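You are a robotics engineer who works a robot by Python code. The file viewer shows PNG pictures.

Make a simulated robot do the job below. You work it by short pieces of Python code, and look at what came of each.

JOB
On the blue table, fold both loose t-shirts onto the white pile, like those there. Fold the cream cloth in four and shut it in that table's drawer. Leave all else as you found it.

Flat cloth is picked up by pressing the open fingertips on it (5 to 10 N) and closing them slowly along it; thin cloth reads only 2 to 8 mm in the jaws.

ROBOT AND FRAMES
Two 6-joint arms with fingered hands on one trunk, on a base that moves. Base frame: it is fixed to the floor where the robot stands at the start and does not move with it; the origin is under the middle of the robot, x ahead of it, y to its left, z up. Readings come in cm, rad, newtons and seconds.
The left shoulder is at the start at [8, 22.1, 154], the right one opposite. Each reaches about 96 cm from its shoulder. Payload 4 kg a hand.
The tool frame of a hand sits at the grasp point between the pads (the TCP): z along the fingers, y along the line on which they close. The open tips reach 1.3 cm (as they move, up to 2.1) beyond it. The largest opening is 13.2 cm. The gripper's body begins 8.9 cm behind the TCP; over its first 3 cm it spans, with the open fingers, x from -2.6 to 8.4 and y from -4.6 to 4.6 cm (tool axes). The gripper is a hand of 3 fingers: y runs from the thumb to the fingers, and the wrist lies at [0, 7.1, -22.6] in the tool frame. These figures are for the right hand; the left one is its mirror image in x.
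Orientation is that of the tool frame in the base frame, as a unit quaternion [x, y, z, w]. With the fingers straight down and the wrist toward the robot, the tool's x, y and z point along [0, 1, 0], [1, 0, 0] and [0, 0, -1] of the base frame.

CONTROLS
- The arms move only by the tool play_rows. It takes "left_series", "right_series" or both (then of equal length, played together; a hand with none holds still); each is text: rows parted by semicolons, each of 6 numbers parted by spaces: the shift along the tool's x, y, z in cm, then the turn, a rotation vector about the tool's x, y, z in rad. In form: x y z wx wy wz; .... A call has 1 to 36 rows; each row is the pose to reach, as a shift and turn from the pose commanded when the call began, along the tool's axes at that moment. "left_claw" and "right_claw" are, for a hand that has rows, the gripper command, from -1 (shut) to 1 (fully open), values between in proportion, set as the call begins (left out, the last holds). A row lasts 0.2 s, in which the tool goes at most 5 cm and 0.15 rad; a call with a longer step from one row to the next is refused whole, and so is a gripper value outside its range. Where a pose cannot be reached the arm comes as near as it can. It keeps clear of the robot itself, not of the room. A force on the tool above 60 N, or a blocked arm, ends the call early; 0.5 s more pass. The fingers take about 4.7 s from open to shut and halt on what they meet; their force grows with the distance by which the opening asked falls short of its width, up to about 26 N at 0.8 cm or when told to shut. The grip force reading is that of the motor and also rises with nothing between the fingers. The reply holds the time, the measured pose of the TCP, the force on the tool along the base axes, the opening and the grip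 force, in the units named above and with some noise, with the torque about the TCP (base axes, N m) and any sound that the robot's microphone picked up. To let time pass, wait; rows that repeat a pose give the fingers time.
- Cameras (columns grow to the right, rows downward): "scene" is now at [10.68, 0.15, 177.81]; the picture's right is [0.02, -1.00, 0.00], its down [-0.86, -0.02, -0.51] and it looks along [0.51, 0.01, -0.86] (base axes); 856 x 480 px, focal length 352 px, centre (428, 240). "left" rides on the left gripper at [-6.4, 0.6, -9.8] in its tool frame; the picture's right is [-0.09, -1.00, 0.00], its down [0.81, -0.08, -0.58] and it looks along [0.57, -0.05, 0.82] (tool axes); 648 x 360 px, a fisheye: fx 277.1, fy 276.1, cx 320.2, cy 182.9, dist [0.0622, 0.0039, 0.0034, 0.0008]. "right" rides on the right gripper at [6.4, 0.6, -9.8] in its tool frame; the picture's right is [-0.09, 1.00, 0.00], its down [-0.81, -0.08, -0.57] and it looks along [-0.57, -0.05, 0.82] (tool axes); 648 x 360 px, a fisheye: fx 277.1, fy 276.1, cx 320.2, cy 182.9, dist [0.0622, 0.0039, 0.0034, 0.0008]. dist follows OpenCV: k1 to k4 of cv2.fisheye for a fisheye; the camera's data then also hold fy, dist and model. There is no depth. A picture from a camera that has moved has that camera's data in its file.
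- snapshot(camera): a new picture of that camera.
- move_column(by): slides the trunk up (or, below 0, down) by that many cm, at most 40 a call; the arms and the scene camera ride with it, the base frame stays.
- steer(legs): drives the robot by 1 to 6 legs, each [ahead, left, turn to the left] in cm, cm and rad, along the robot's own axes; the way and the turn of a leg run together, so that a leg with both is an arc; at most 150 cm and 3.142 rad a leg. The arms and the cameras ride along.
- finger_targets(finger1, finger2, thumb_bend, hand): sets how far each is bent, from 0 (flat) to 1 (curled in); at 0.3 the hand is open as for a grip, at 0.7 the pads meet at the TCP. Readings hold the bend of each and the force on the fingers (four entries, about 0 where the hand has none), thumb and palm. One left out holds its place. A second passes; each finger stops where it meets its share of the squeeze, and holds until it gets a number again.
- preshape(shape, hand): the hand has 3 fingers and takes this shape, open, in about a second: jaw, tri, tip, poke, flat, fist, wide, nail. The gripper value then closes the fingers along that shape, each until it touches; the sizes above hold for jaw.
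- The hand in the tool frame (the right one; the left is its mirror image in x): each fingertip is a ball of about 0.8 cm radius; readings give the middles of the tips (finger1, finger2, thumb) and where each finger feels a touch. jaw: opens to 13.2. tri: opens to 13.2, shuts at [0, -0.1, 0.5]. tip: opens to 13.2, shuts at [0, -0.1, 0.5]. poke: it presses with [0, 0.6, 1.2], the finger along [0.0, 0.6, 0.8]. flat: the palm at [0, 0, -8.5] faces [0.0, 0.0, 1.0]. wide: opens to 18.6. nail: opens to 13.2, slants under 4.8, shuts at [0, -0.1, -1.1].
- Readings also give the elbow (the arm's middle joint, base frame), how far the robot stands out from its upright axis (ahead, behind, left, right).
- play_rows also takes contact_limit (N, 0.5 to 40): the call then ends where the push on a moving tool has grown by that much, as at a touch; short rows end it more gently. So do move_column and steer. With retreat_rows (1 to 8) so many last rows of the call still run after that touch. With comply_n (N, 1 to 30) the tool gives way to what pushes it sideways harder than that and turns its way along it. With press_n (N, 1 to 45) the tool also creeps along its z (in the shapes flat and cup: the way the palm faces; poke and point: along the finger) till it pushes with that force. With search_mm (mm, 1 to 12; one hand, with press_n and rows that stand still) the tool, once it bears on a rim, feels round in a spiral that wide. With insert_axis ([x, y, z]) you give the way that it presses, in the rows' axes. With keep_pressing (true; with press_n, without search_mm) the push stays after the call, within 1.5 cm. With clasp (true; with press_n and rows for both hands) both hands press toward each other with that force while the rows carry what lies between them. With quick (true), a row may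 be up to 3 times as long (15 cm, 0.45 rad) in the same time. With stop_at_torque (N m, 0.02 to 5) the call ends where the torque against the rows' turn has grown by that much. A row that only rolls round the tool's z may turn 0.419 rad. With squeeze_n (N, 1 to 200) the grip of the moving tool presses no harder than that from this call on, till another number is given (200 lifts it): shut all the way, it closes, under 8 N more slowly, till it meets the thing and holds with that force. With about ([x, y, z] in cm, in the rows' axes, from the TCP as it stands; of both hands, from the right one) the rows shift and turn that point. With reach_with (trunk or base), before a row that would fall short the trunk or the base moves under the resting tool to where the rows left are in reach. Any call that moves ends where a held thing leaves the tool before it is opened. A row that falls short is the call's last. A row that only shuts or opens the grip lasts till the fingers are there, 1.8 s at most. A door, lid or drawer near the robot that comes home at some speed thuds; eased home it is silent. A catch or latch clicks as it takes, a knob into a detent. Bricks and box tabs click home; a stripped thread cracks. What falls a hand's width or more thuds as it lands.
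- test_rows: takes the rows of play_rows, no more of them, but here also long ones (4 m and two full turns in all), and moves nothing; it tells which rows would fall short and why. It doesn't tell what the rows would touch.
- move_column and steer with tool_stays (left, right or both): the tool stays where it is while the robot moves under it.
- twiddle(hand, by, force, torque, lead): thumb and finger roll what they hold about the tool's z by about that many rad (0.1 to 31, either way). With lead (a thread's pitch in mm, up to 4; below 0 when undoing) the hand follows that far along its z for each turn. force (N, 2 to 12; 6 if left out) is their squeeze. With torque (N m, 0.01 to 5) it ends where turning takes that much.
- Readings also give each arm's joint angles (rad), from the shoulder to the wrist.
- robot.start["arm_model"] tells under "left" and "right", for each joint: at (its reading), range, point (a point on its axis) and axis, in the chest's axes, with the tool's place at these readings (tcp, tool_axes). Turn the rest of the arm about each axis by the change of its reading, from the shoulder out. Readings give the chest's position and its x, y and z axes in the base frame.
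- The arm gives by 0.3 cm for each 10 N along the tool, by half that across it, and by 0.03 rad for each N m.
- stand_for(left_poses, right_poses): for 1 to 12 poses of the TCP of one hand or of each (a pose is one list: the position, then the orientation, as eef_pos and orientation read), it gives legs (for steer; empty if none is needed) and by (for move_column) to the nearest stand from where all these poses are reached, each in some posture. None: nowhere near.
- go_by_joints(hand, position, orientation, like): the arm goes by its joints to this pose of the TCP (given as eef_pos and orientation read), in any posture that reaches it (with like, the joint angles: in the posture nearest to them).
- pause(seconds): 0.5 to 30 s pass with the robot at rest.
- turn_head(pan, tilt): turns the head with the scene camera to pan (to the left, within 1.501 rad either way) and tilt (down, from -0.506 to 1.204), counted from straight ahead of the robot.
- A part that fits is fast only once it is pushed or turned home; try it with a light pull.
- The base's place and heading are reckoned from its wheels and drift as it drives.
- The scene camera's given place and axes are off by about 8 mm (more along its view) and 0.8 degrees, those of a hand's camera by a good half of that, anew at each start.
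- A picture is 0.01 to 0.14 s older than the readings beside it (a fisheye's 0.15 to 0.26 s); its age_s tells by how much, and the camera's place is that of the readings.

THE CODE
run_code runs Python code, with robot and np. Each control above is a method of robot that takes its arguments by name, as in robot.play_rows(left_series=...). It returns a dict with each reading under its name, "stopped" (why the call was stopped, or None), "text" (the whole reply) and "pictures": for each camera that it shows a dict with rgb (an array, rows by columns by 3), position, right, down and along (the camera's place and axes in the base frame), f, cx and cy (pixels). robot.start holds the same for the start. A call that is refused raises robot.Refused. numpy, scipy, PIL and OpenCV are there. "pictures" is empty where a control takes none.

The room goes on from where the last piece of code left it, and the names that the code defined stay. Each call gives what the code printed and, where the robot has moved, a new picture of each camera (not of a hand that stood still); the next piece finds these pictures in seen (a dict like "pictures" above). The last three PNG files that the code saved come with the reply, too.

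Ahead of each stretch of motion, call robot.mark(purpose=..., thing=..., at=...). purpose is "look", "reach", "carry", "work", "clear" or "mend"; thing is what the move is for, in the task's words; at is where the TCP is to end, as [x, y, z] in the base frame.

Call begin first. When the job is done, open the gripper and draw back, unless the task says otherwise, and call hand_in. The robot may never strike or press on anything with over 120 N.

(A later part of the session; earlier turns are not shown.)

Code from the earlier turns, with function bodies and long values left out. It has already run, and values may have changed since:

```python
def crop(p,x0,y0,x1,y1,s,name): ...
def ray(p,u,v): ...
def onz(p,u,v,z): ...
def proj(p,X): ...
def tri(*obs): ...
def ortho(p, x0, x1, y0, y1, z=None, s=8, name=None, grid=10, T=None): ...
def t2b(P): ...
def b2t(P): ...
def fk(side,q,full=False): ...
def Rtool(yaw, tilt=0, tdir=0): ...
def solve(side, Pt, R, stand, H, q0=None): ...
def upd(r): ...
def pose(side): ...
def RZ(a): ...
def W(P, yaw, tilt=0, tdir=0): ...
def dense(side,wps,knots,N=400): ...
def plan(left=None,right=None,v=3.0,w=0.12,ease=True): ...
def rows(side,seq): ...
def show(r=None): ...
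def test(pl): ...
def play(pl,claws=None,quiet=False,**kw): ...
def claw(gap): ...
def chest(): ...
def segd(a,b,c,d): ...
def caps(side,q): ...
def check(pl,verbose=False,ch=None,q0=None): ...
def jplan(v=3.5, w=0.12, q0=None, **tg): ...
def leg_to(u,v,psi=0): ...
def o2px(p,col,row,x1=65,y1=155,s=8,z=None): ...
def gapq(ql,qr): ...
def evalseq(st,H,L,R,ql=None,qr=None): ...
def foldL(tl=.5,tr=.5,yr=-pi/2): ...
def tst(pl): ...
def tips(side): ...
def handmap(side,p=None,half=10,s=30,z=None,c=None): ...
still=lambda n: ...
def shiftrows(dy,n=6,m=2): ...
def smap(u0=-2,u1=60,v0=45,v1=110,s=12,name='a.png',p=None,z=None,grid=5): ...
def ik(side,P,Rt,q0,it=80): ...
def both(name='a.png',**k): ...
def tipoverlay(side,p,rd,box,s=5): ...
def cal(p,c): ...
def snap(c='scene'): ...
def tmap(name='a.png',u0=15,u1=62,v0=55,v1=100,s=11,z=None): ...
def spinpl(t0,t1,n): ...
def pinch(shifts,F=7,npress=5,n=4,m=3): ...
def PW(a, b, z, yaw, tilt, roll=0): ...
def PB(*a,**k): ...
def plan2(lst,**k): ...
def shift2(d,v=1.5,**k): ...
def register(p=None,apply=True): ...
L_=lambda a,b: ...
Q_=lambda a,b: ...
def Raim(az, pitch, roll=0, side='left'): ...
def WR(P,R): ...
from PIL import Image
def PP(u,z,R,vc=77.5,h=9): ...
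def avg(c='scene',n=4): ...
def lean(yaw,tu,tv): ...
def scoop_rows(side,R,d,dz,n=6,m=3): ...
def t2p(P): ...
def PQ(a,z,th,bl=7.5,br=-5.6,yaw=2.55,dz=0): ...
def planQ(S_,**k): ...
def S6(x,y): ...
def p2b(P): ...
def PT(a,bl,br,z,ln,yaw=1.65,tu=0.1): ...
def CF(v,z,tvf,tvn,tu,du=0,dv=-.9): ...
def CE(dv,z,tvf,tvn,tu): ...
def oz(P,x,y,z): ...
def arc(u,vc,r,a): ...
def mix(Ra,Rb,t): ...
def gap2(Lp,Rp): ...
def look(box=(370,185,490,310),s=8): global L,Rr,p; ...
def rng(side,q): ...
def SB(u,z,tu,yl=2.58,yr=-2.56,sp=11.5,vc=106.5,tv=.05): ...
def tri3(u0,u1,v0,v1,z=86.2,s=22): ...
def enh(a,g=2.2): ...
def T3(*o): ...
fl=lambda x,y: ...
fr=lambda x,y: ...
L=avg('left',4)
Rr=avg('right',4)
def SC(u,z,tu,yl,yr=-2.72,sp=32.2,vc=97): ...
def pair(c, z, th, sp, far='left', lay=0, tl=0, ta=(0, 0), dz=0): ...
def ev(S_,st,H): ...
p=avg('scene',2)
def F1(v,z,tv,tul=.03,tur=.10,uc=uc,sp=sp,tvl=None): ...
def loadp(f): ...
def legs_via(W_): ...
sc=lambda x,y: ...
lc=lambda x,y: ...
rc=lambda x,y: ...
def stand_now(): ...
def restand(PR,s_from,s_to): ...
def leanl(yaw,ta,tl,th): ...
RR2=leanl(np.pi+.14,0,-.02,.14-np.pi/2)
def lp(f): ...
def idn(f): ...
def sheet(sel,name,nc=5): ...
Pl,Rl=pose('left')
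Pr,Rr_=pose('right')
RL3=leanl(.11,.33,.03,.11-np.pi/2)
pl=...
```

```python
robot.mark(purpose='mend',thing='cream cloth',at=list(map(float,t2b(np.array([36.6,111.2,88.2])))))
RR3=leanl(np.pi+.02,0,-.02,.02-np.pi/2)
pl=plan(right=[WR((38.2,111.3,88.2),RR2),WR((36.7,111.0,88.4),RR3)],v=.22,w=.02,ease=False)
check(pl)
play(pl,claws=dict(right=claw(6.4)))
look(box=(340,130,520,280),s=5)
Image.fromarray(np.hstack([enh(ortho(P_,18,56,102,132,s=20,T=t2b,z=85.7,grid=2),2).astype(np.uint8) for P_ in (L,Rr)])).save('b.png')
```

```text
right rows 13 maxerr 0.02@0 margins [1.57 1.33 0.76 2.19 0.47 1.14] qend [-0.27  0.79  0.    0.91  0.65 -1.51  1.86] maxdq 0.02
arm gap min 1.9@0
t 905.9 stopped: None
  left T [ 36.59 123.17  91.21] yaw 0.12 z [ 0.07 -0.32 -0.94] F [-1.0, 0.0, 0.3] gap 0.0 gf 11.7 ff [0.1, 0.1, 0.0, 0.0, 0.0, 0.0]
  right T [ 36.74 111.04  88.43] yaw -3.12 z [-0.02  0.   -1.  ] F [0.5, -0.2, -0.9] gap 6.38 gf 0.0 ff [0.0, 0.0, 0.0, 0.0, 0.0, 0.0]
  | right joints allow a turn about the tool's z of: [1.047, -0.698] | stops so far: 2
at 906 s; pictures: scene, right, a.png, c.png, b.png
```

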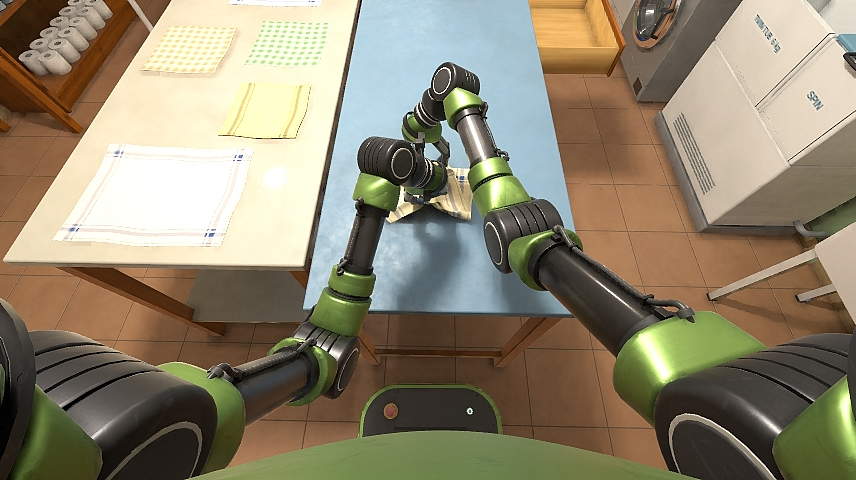

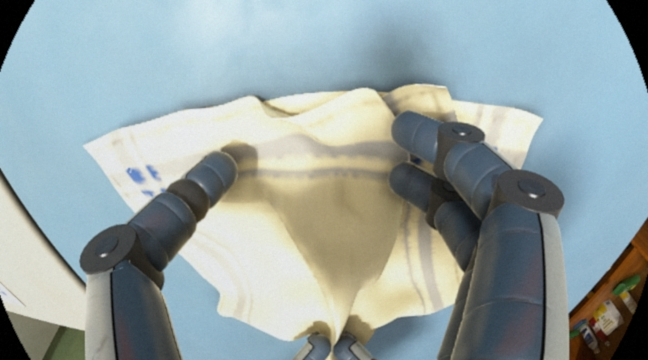

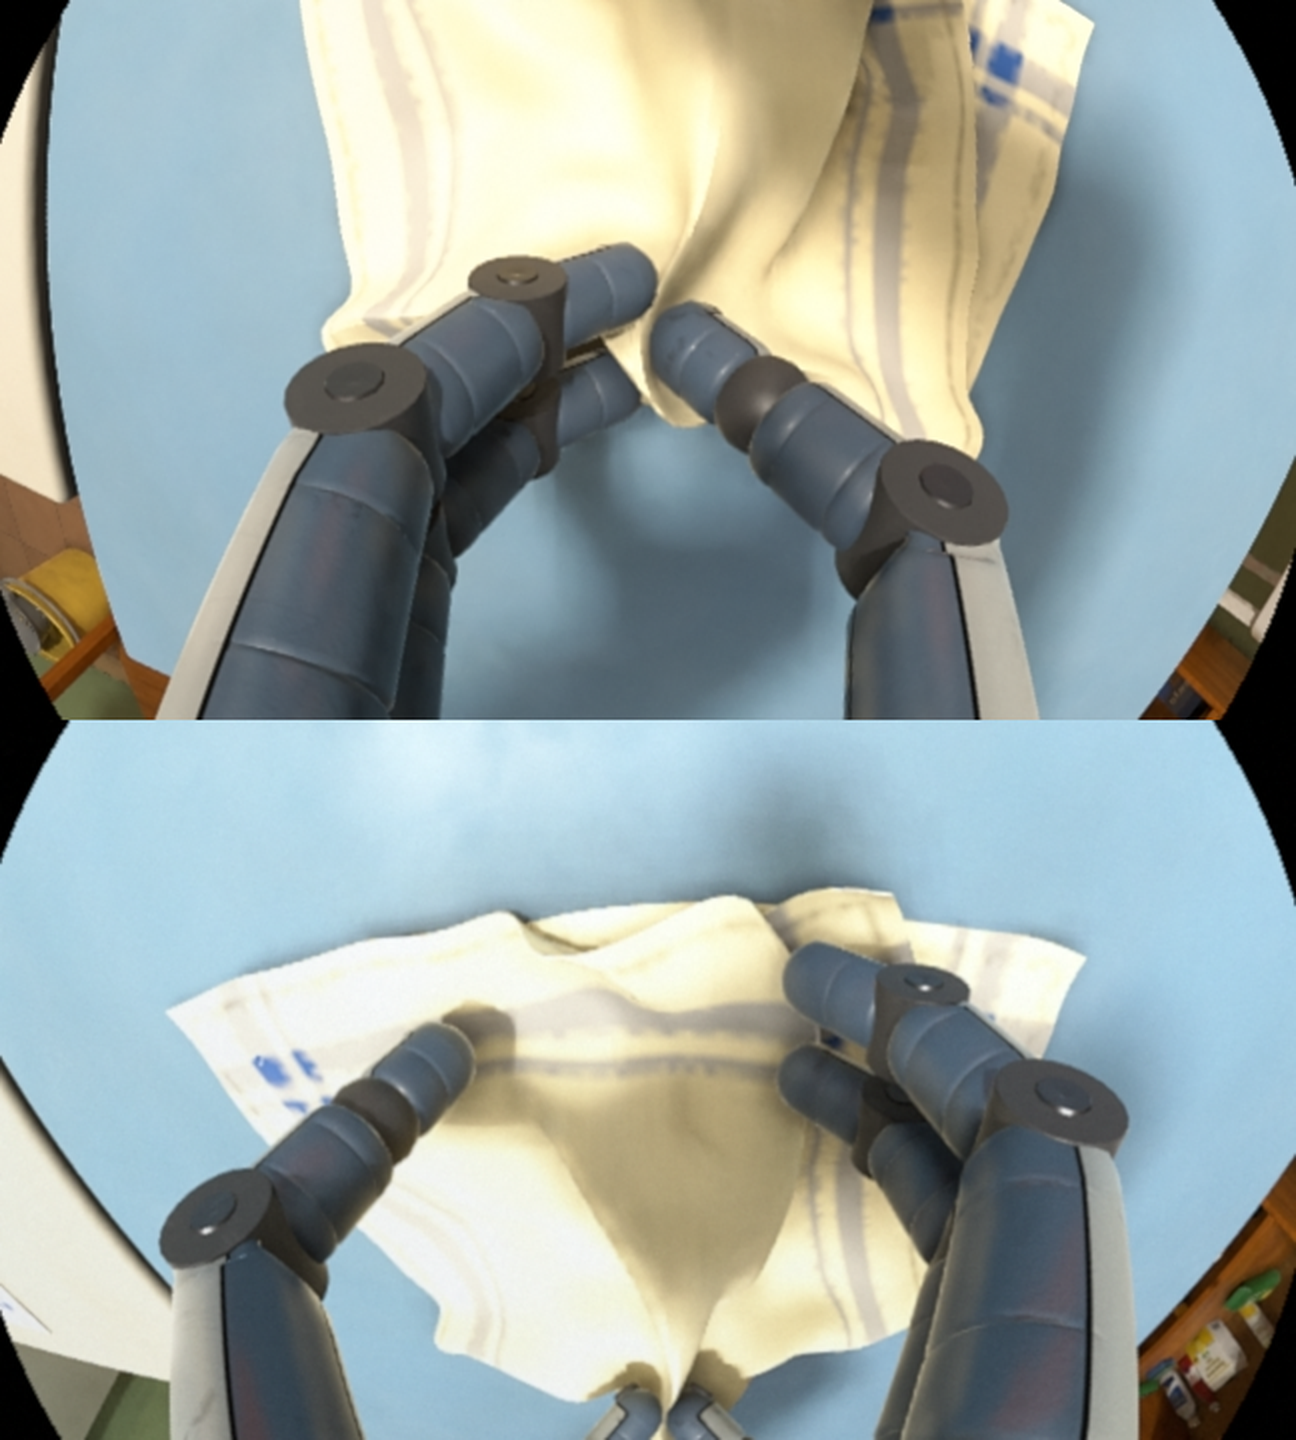

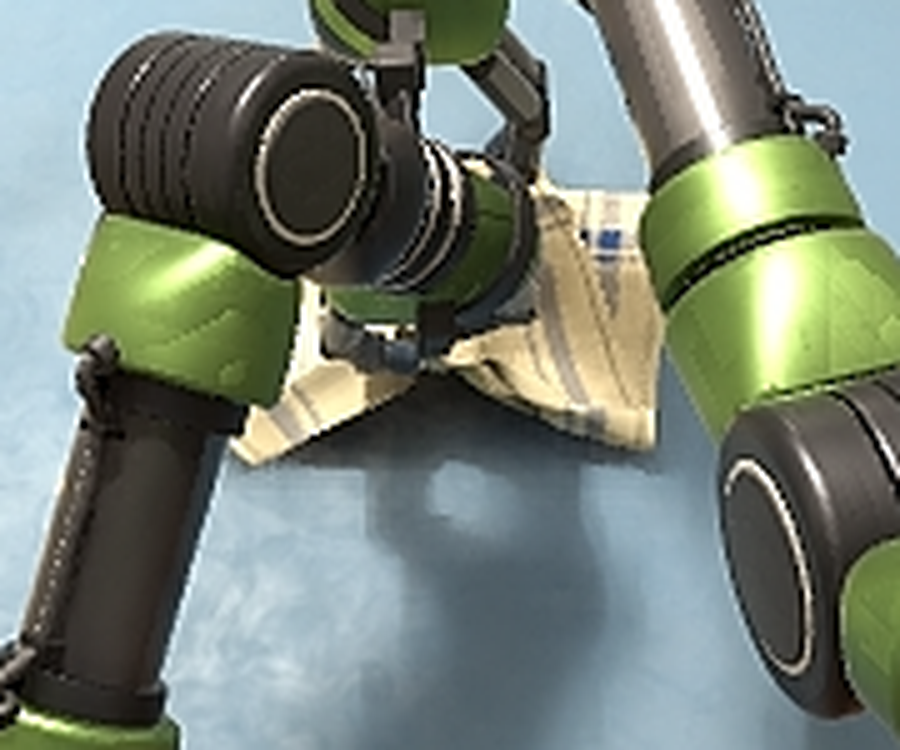

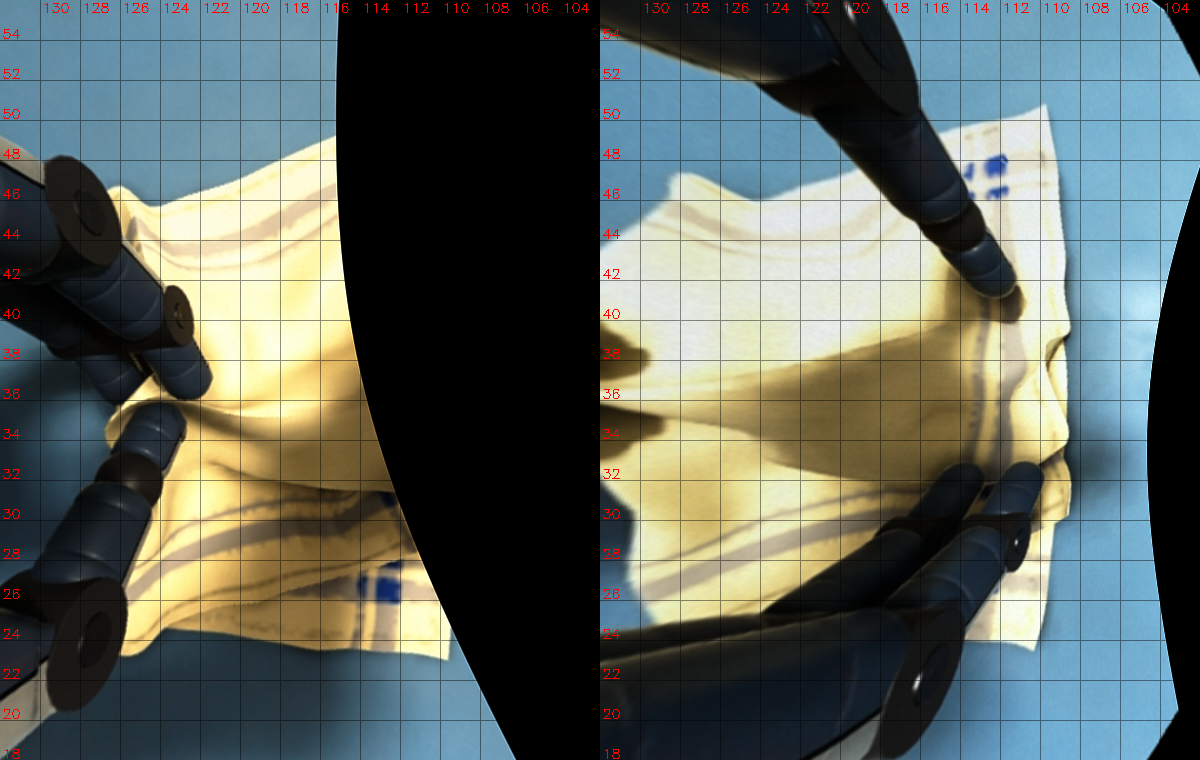

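```python
RR3=leanl(3.0,0,-.012,3.0-1.5*np.pi)
robot.mark(purpose='mend',thing='cream cloth',at=list(map(float,t2b(np.array([31.6,111.8,86.7])))))
pl=plan(right=[WR((34.4,111.4,88.5),RR3),WR((34.55,111.4,86.9),RR3)],v=.6,w=.05)
check(pl)
play(pl,claws=dict(right=claw(7.1)),quiet=True)
r=upd(robot.play_rows(right_series=still(3),press_n=3));show(r)
R0=avg('right',1)
r=upd(robot.play_rows(right_series=shiftrows(3.05,11,1),right_claw=1,press_n=3));show(r)
look(box=(340,130,520,280),s=5)
Image.fromarray(np.hstack([enh(ortho(P_,18,56,102,132,s=20,T=t2b,z=85.7,grid=2),2).astype(np.uint8) for P_ in (R0,L,Rr)])).save('b.png')
```

```text
right rows 10 maxerr 0.02@3 margins [1.6  1.38 0.89 2.22 0.5  1.  ] qend [-0.24  0.71  0.    1.01  0.63 -1.44  1.98] maxdq 0.04
arm gap min 2.9@9
t 909.1 stopped: None
  left T [ 36.58 123.17  91.21] yaw 0.12 z [ 0.07 -0.32 -0.94] F [-0.8, -0.2, 0.3] gap 0.0 gf 11.7 ff [0.1, 0.0, 0.0, 0.1, 0.0, 0.0]
  right T [ 34.49 111.33  86.57] yaw 3.00 z [-0.01 -0.   -1.  ] F [0.7, 0.3, 0.1] gap 7.06 gf 0.1 ff [0.0, 0.1, 0.0, 0.0, 0.0, 0.0]
  | left_mean force: [-0.9, -0.09, 0.33] | right_mean force: [0.66, 0.15, -0.14] | right joints allow a turn about the tool's z of: [0.873, -0.873] | stops so far: 2
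t 912.1 stopped: None
  left T [ 36.59 123.18  91.22] yaw 0.12 z [ 0.07 -0.32 -0.94] F [-1.1, -0.2, 0.4] gap 0.0 gf 11.8 ff [0.0, 0.0, 0.1, 0.0, 0.0, 0.1]
  right T [ 31.56 111.8   86.41] yaw 3.00 z [-0.   -0.01 -1.  ] F [1.5, -0.9, 2.5] gap 13.09 gf 0.0 ff [0.0, 0.0, 0.0, 0.1, 0.0, 0.1]
  | right joints allow a turn about the tool's z of: [0.873, -1.047] | stops so far: 2
at 912 s; pictures: scene, right, a.png, c.png, b.png
```

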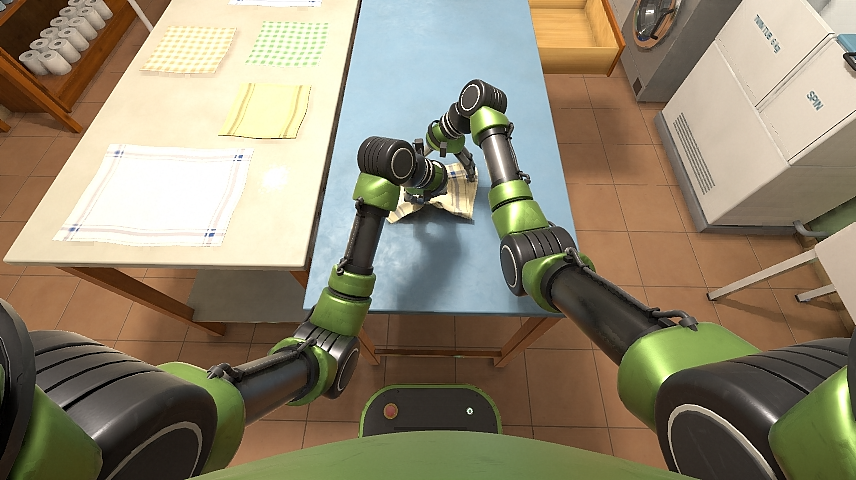

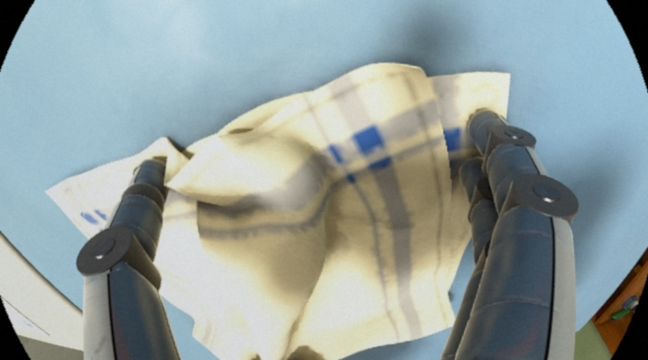

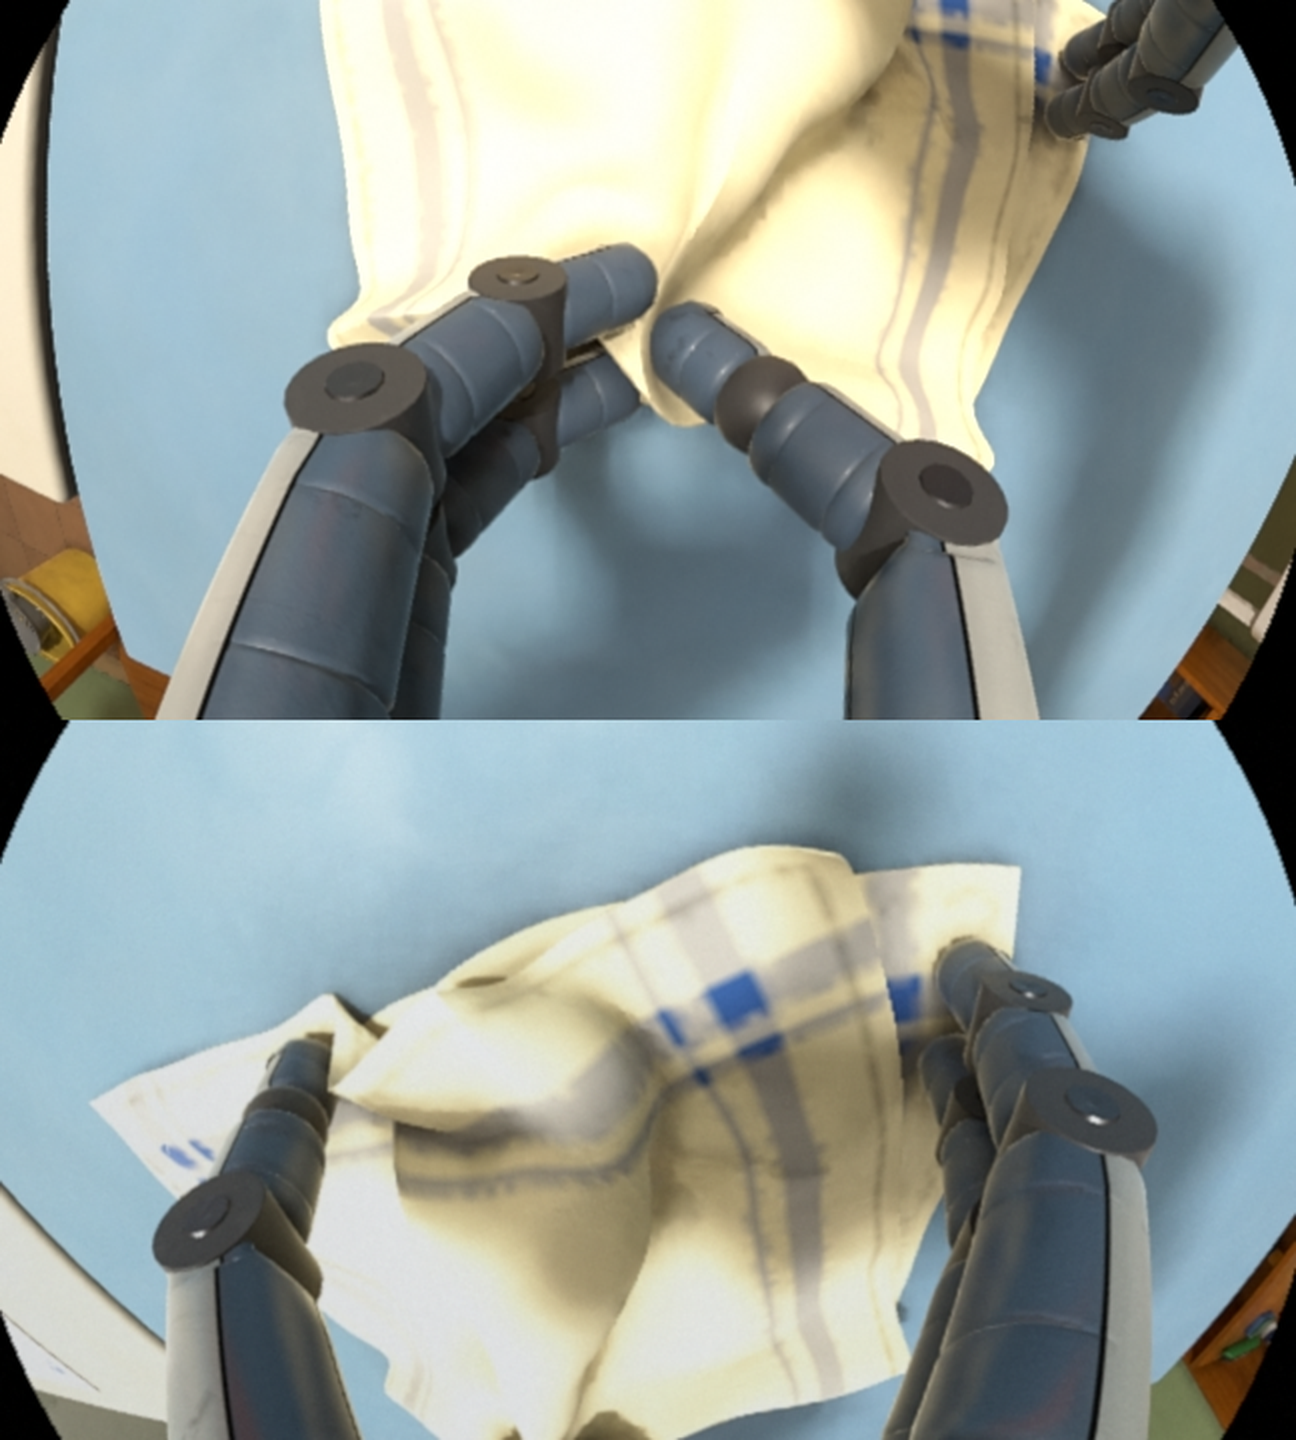

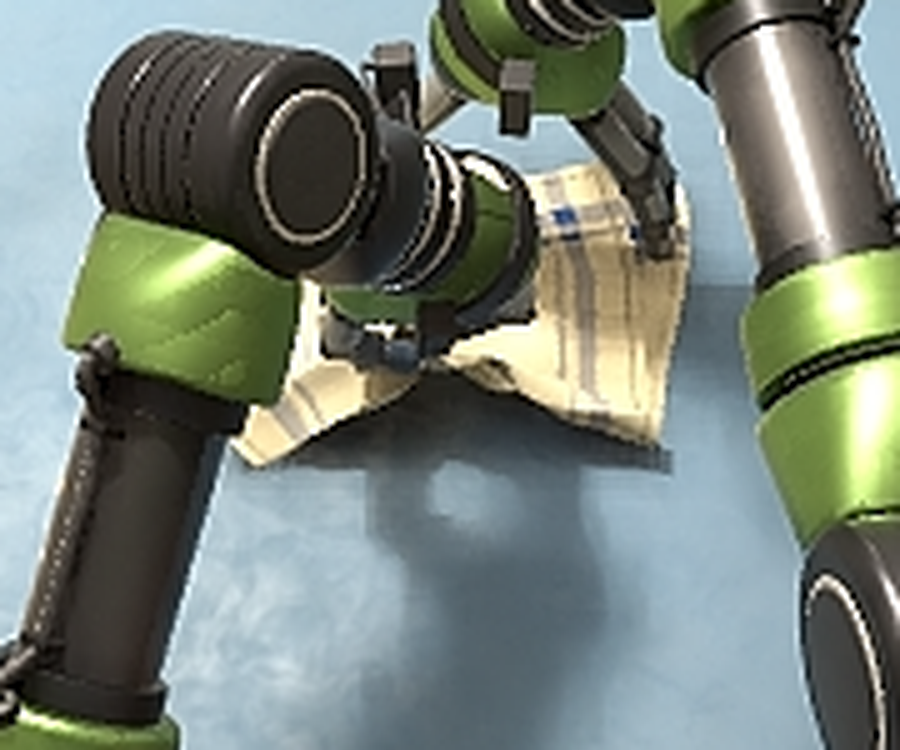

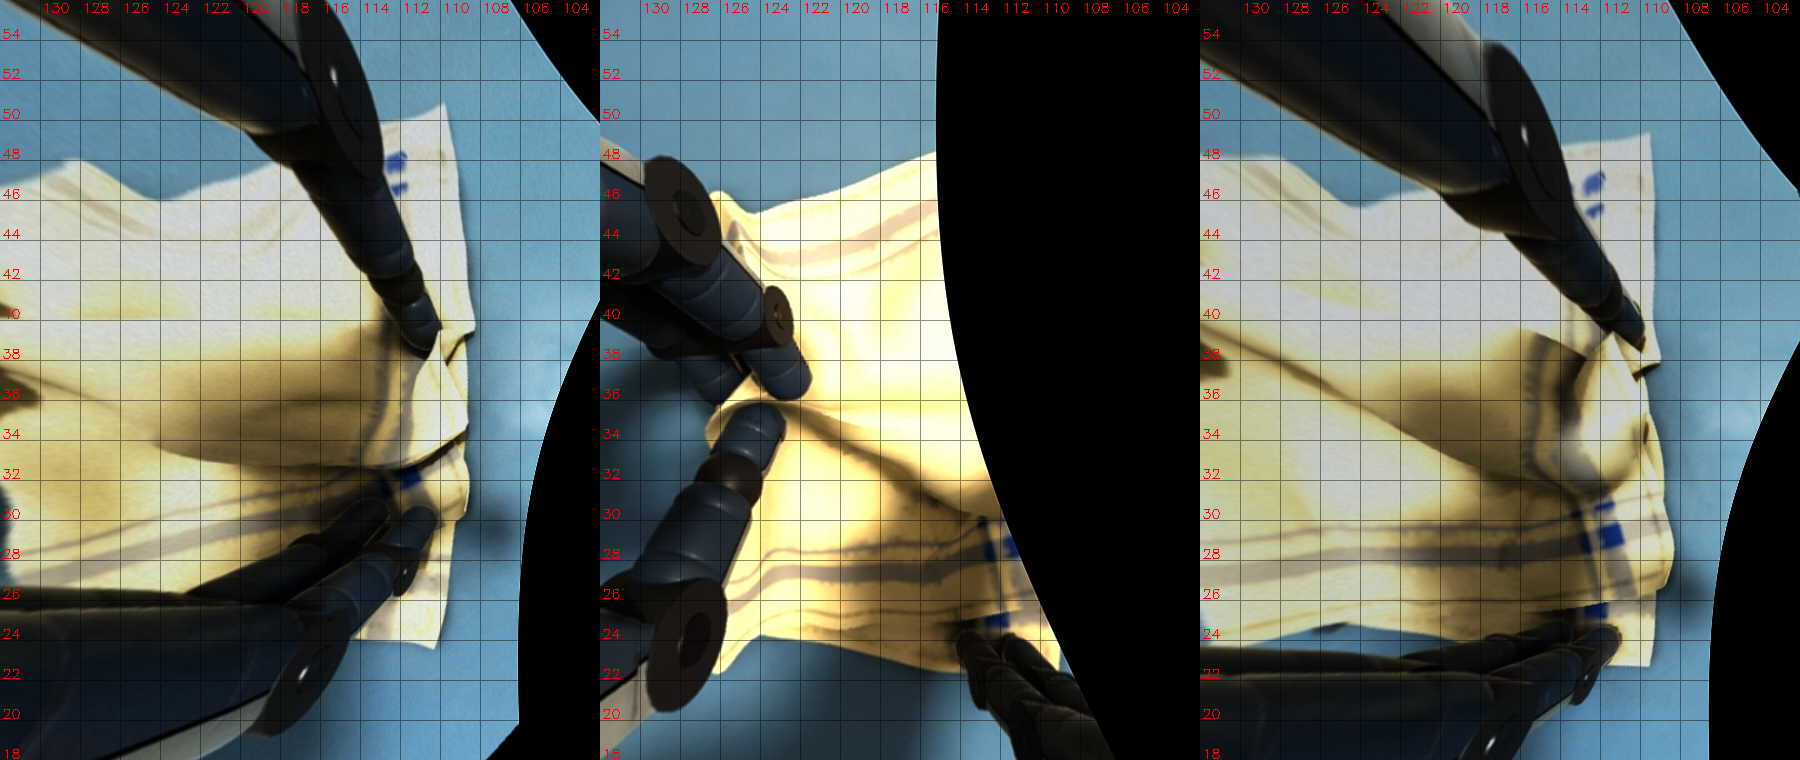

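```python
RR3=leanl(3.14,0,-.012,3.14-1.5*np.pi)
robot.mark(purpose='mend',thing='cream cloth',at=list(map(float,t2b(np.array([34.4,111.6,88.3])))))
pl=plan(right=[WR((31.7,111.8,88.6),leanl(3.02,0,-.012,3.02-1.5*np.pi))],v=1,ease=False)
play(pl,quiet=True)
pl=plan(right=[WR((34.3,111.6,88.6),RR3)],v=.5,w=.03);check(pl)
play(pl,claws=dict(right=claw(9.6)))
look(box=(340,130,520,280),s=5)
Image.fromarray(np.hstack([enh(ortho(P_,18,56,102,132,s=20,T=t2b,z=85.7,grid=2),2).astype(np.uint8) for P_ in (L,Rr)])).save('b.png')
```

```text
right rows 8 maxerr 0.01@5 margins [1.63 1.42 0.98 2.2  0.45 1.03] qend [-0.24  0.74  0.    1.01  0.66 -1.55  1.88] maxdq 0.02
arm gap min 3.2@7
t 915.2 stopped: None
  left T [ 36.58 123.17  91.22] yaw 0.12 z [ 0.07 -0.32 -0.94] F [-1.0, 0.0, 0.3] gap 0.0 gf 12.2 ff [0.0, 0.0, 0.1, 0.0, 0.1, 0.0]
  right T [ 34.33 111.57  88.61] yaw 3.14 z [-0.02  0.01 -1.  ] F [-0.2, -0.7, -0.9] gap 9.5 gf 0.1 ff [0.0, 0.0, 0.0, 0.0, 0.0, 0.0]
  | right joints allow a turn about the tool's z of: [1.047, -0.873] | stops so far: 2
at 915 s; pictures: scene, right, a.png, c.png, b.png
```

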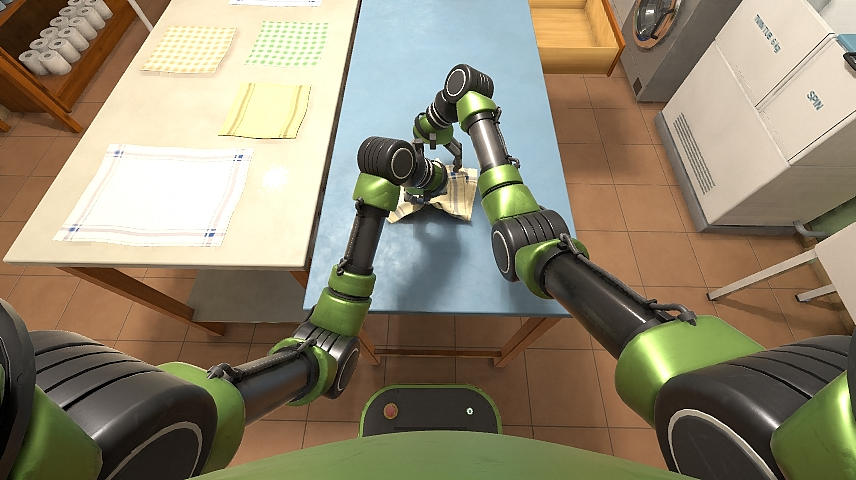

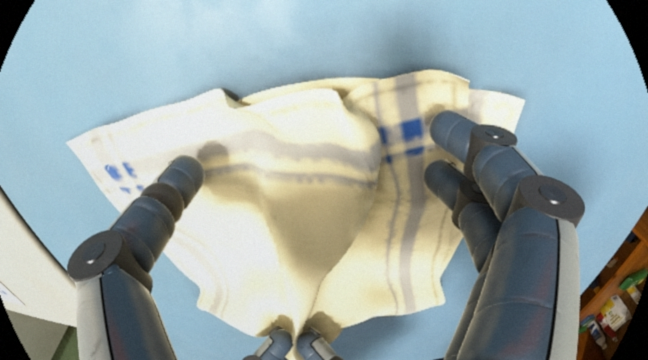

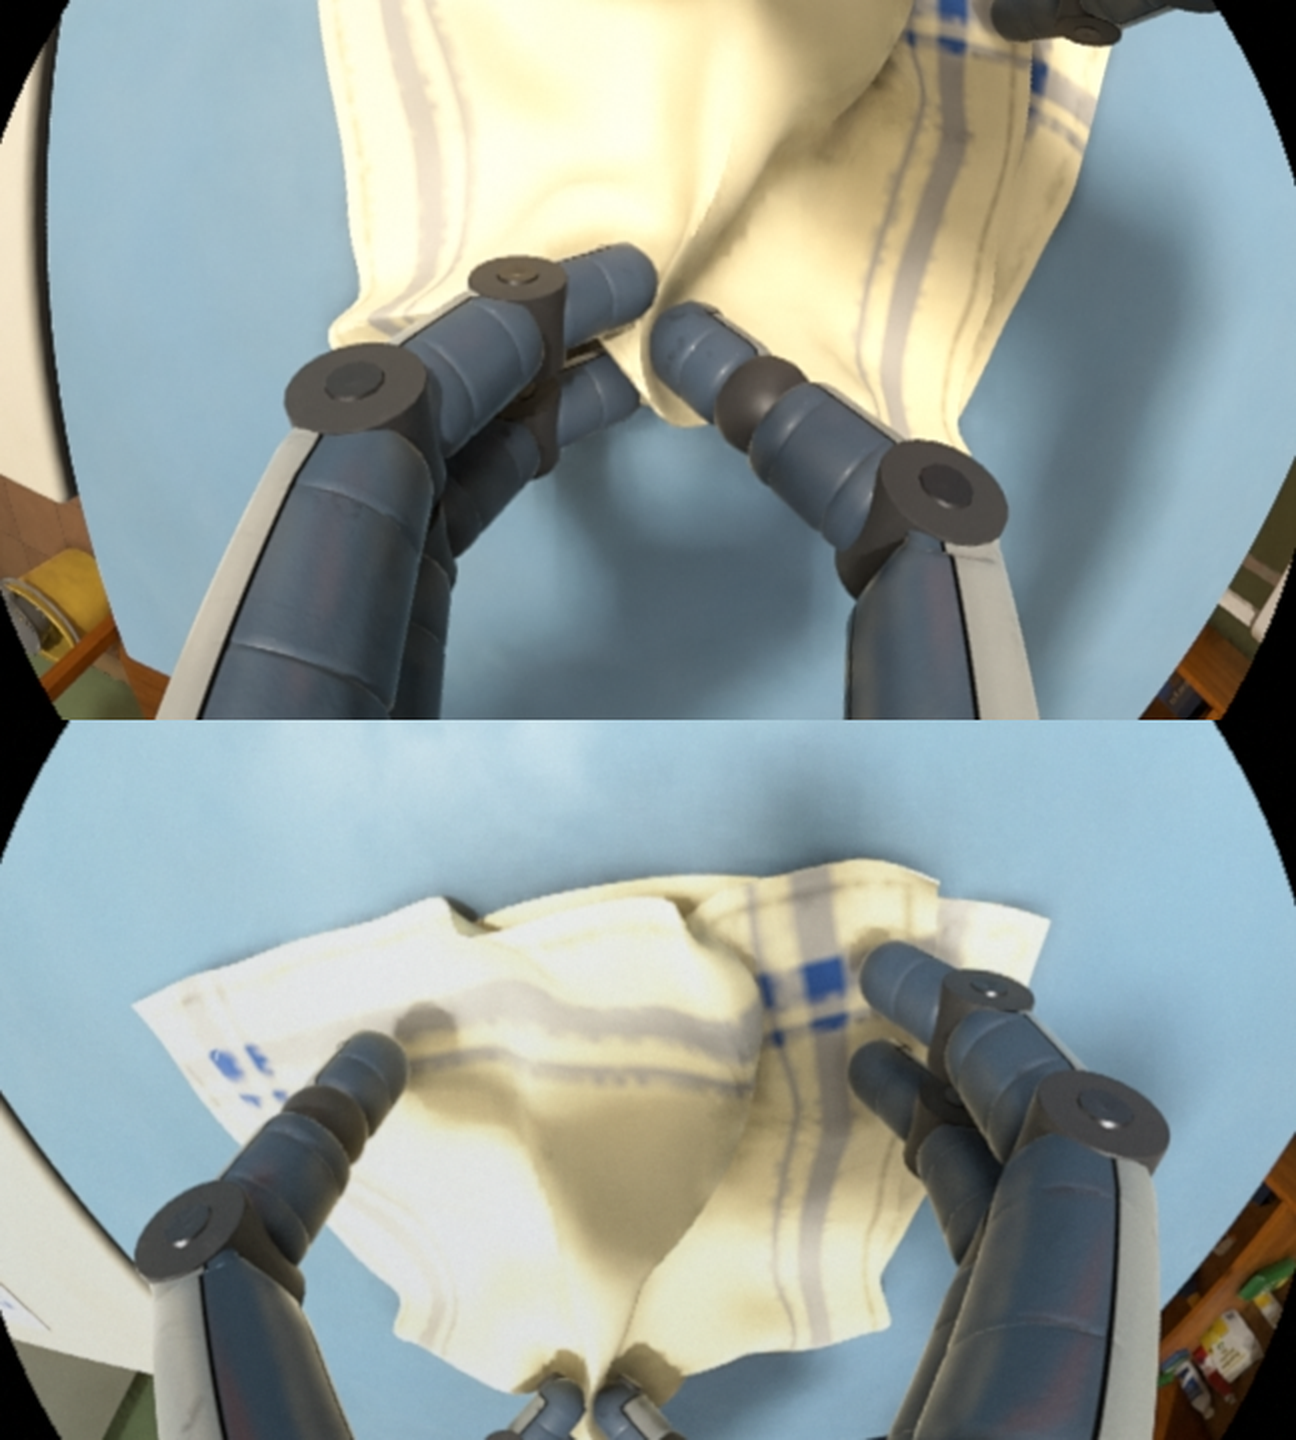

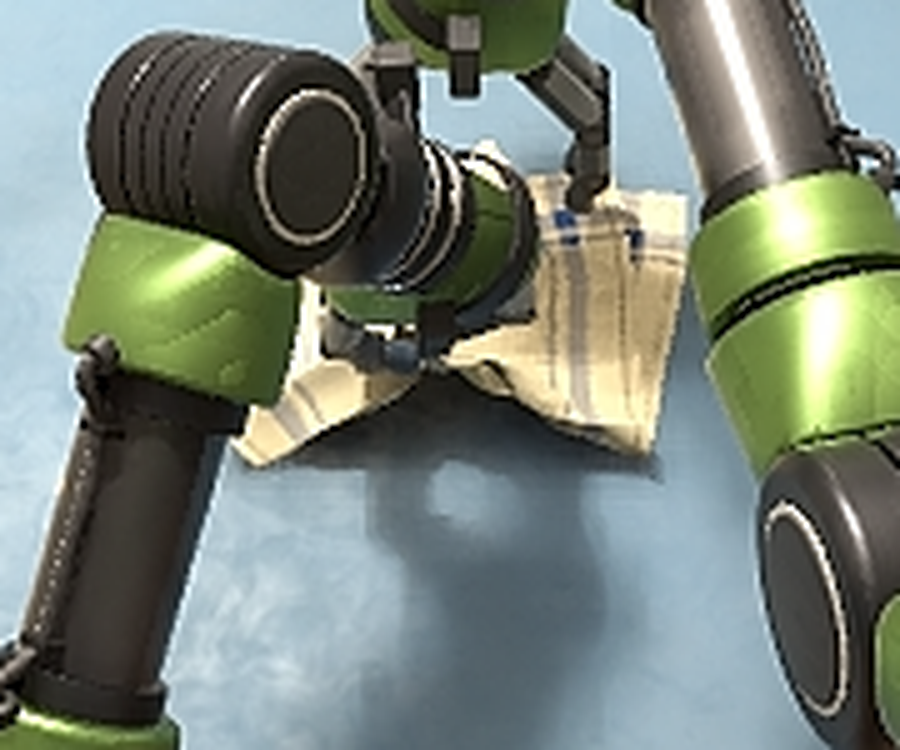

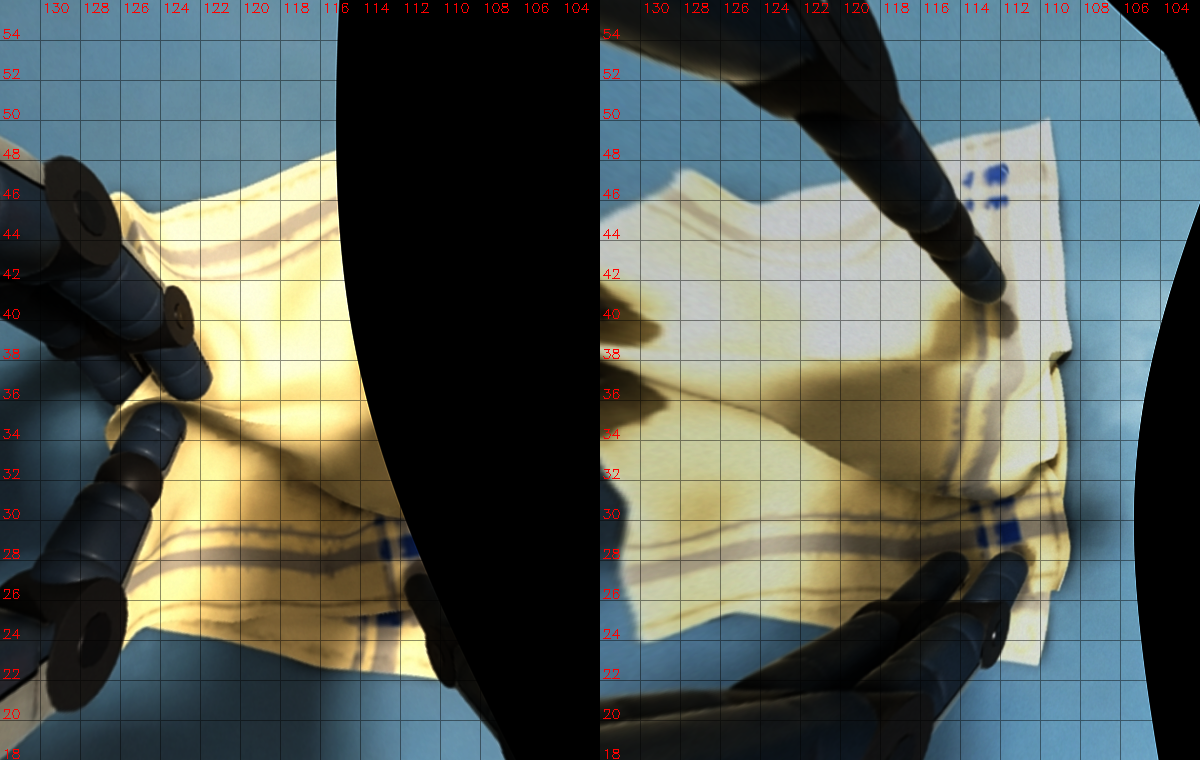

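```python
robot.mark(purpose='mend',thing='cream cloth',at=list(map(float,t2b(np.array([32.6,111.6,86.5])))))
pl=plan(right=[WR((34.45,111.6,86.65),RR3)],v=.7)
play(pl,quiet=True)
r=upd(robot.play_rows(right_series=still(4),press_n=4));show(r)
r=upd(robot.play_rows(right_series=shiftrows(1.85,7,1),right_claw=1,press_n=4));show(r)
look(box=(340,130,520,280),s=5)
Image.fromarray(np.hstack([enh(ortho(P_,18,56,102,132,s=20,T=t2b,z=85.7,grid=2),2).astype(np.uint8) for P_ in (L,Rr)])).save('b.png')
```

```text
t 917.4 stopped: None
  left T [ 36.57 123.21  91.23] yaw 0.12 z [ 0.07 -0.32 -0.94] F [-1.0, 0.0, 0.5] gap 0.0 gf 11.3 ff [0.0, 0.0, 0.1, 0.0, 0.0, 0.1]
  right T [ 34.51 111.63  86.49] yaw -3.14 z [-0.01 -0.   -1.  ] F [-0.4, 0.5, 4.8] gap 9.46 gf 0.1 ff [0.0, 0.0, 0.0, 0.0, 0.0, 0.0]
  | left_mean force: [-0.96, -0.05, 0.35] | right_mean force: [-0.16, 0.09, 2.26] | right joints allow a turn about the tool's z of: [1.047, -0.698] | stops so far: 2
t 919.7 stopped: None
  left T [ 36.59 123.19  91.23] yaw 0.12 z [ 0.07 -0.32 -0.94] F [-1.1, -0.1, 0.3] gap 0.0 gf 11.8 ff [0.1, 0.1, 0.0, 0.1, 0.0, 0.1]
  right T [ 32.71 111.59  86.47] yaw -3.14 z [-0. -0. -1.] F [1.1, 0.1, 4.4] gap 13.09 gf 0.1 ff [0.1, 0.0, 0.1, 0.0, 0.1, 0.1]
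  | right joints allow a turn about the tool's z of: [1.047, -0.873] | stops so far: 2
at 920 s; pictures: scene, right, a.png, c.png, b.png
```

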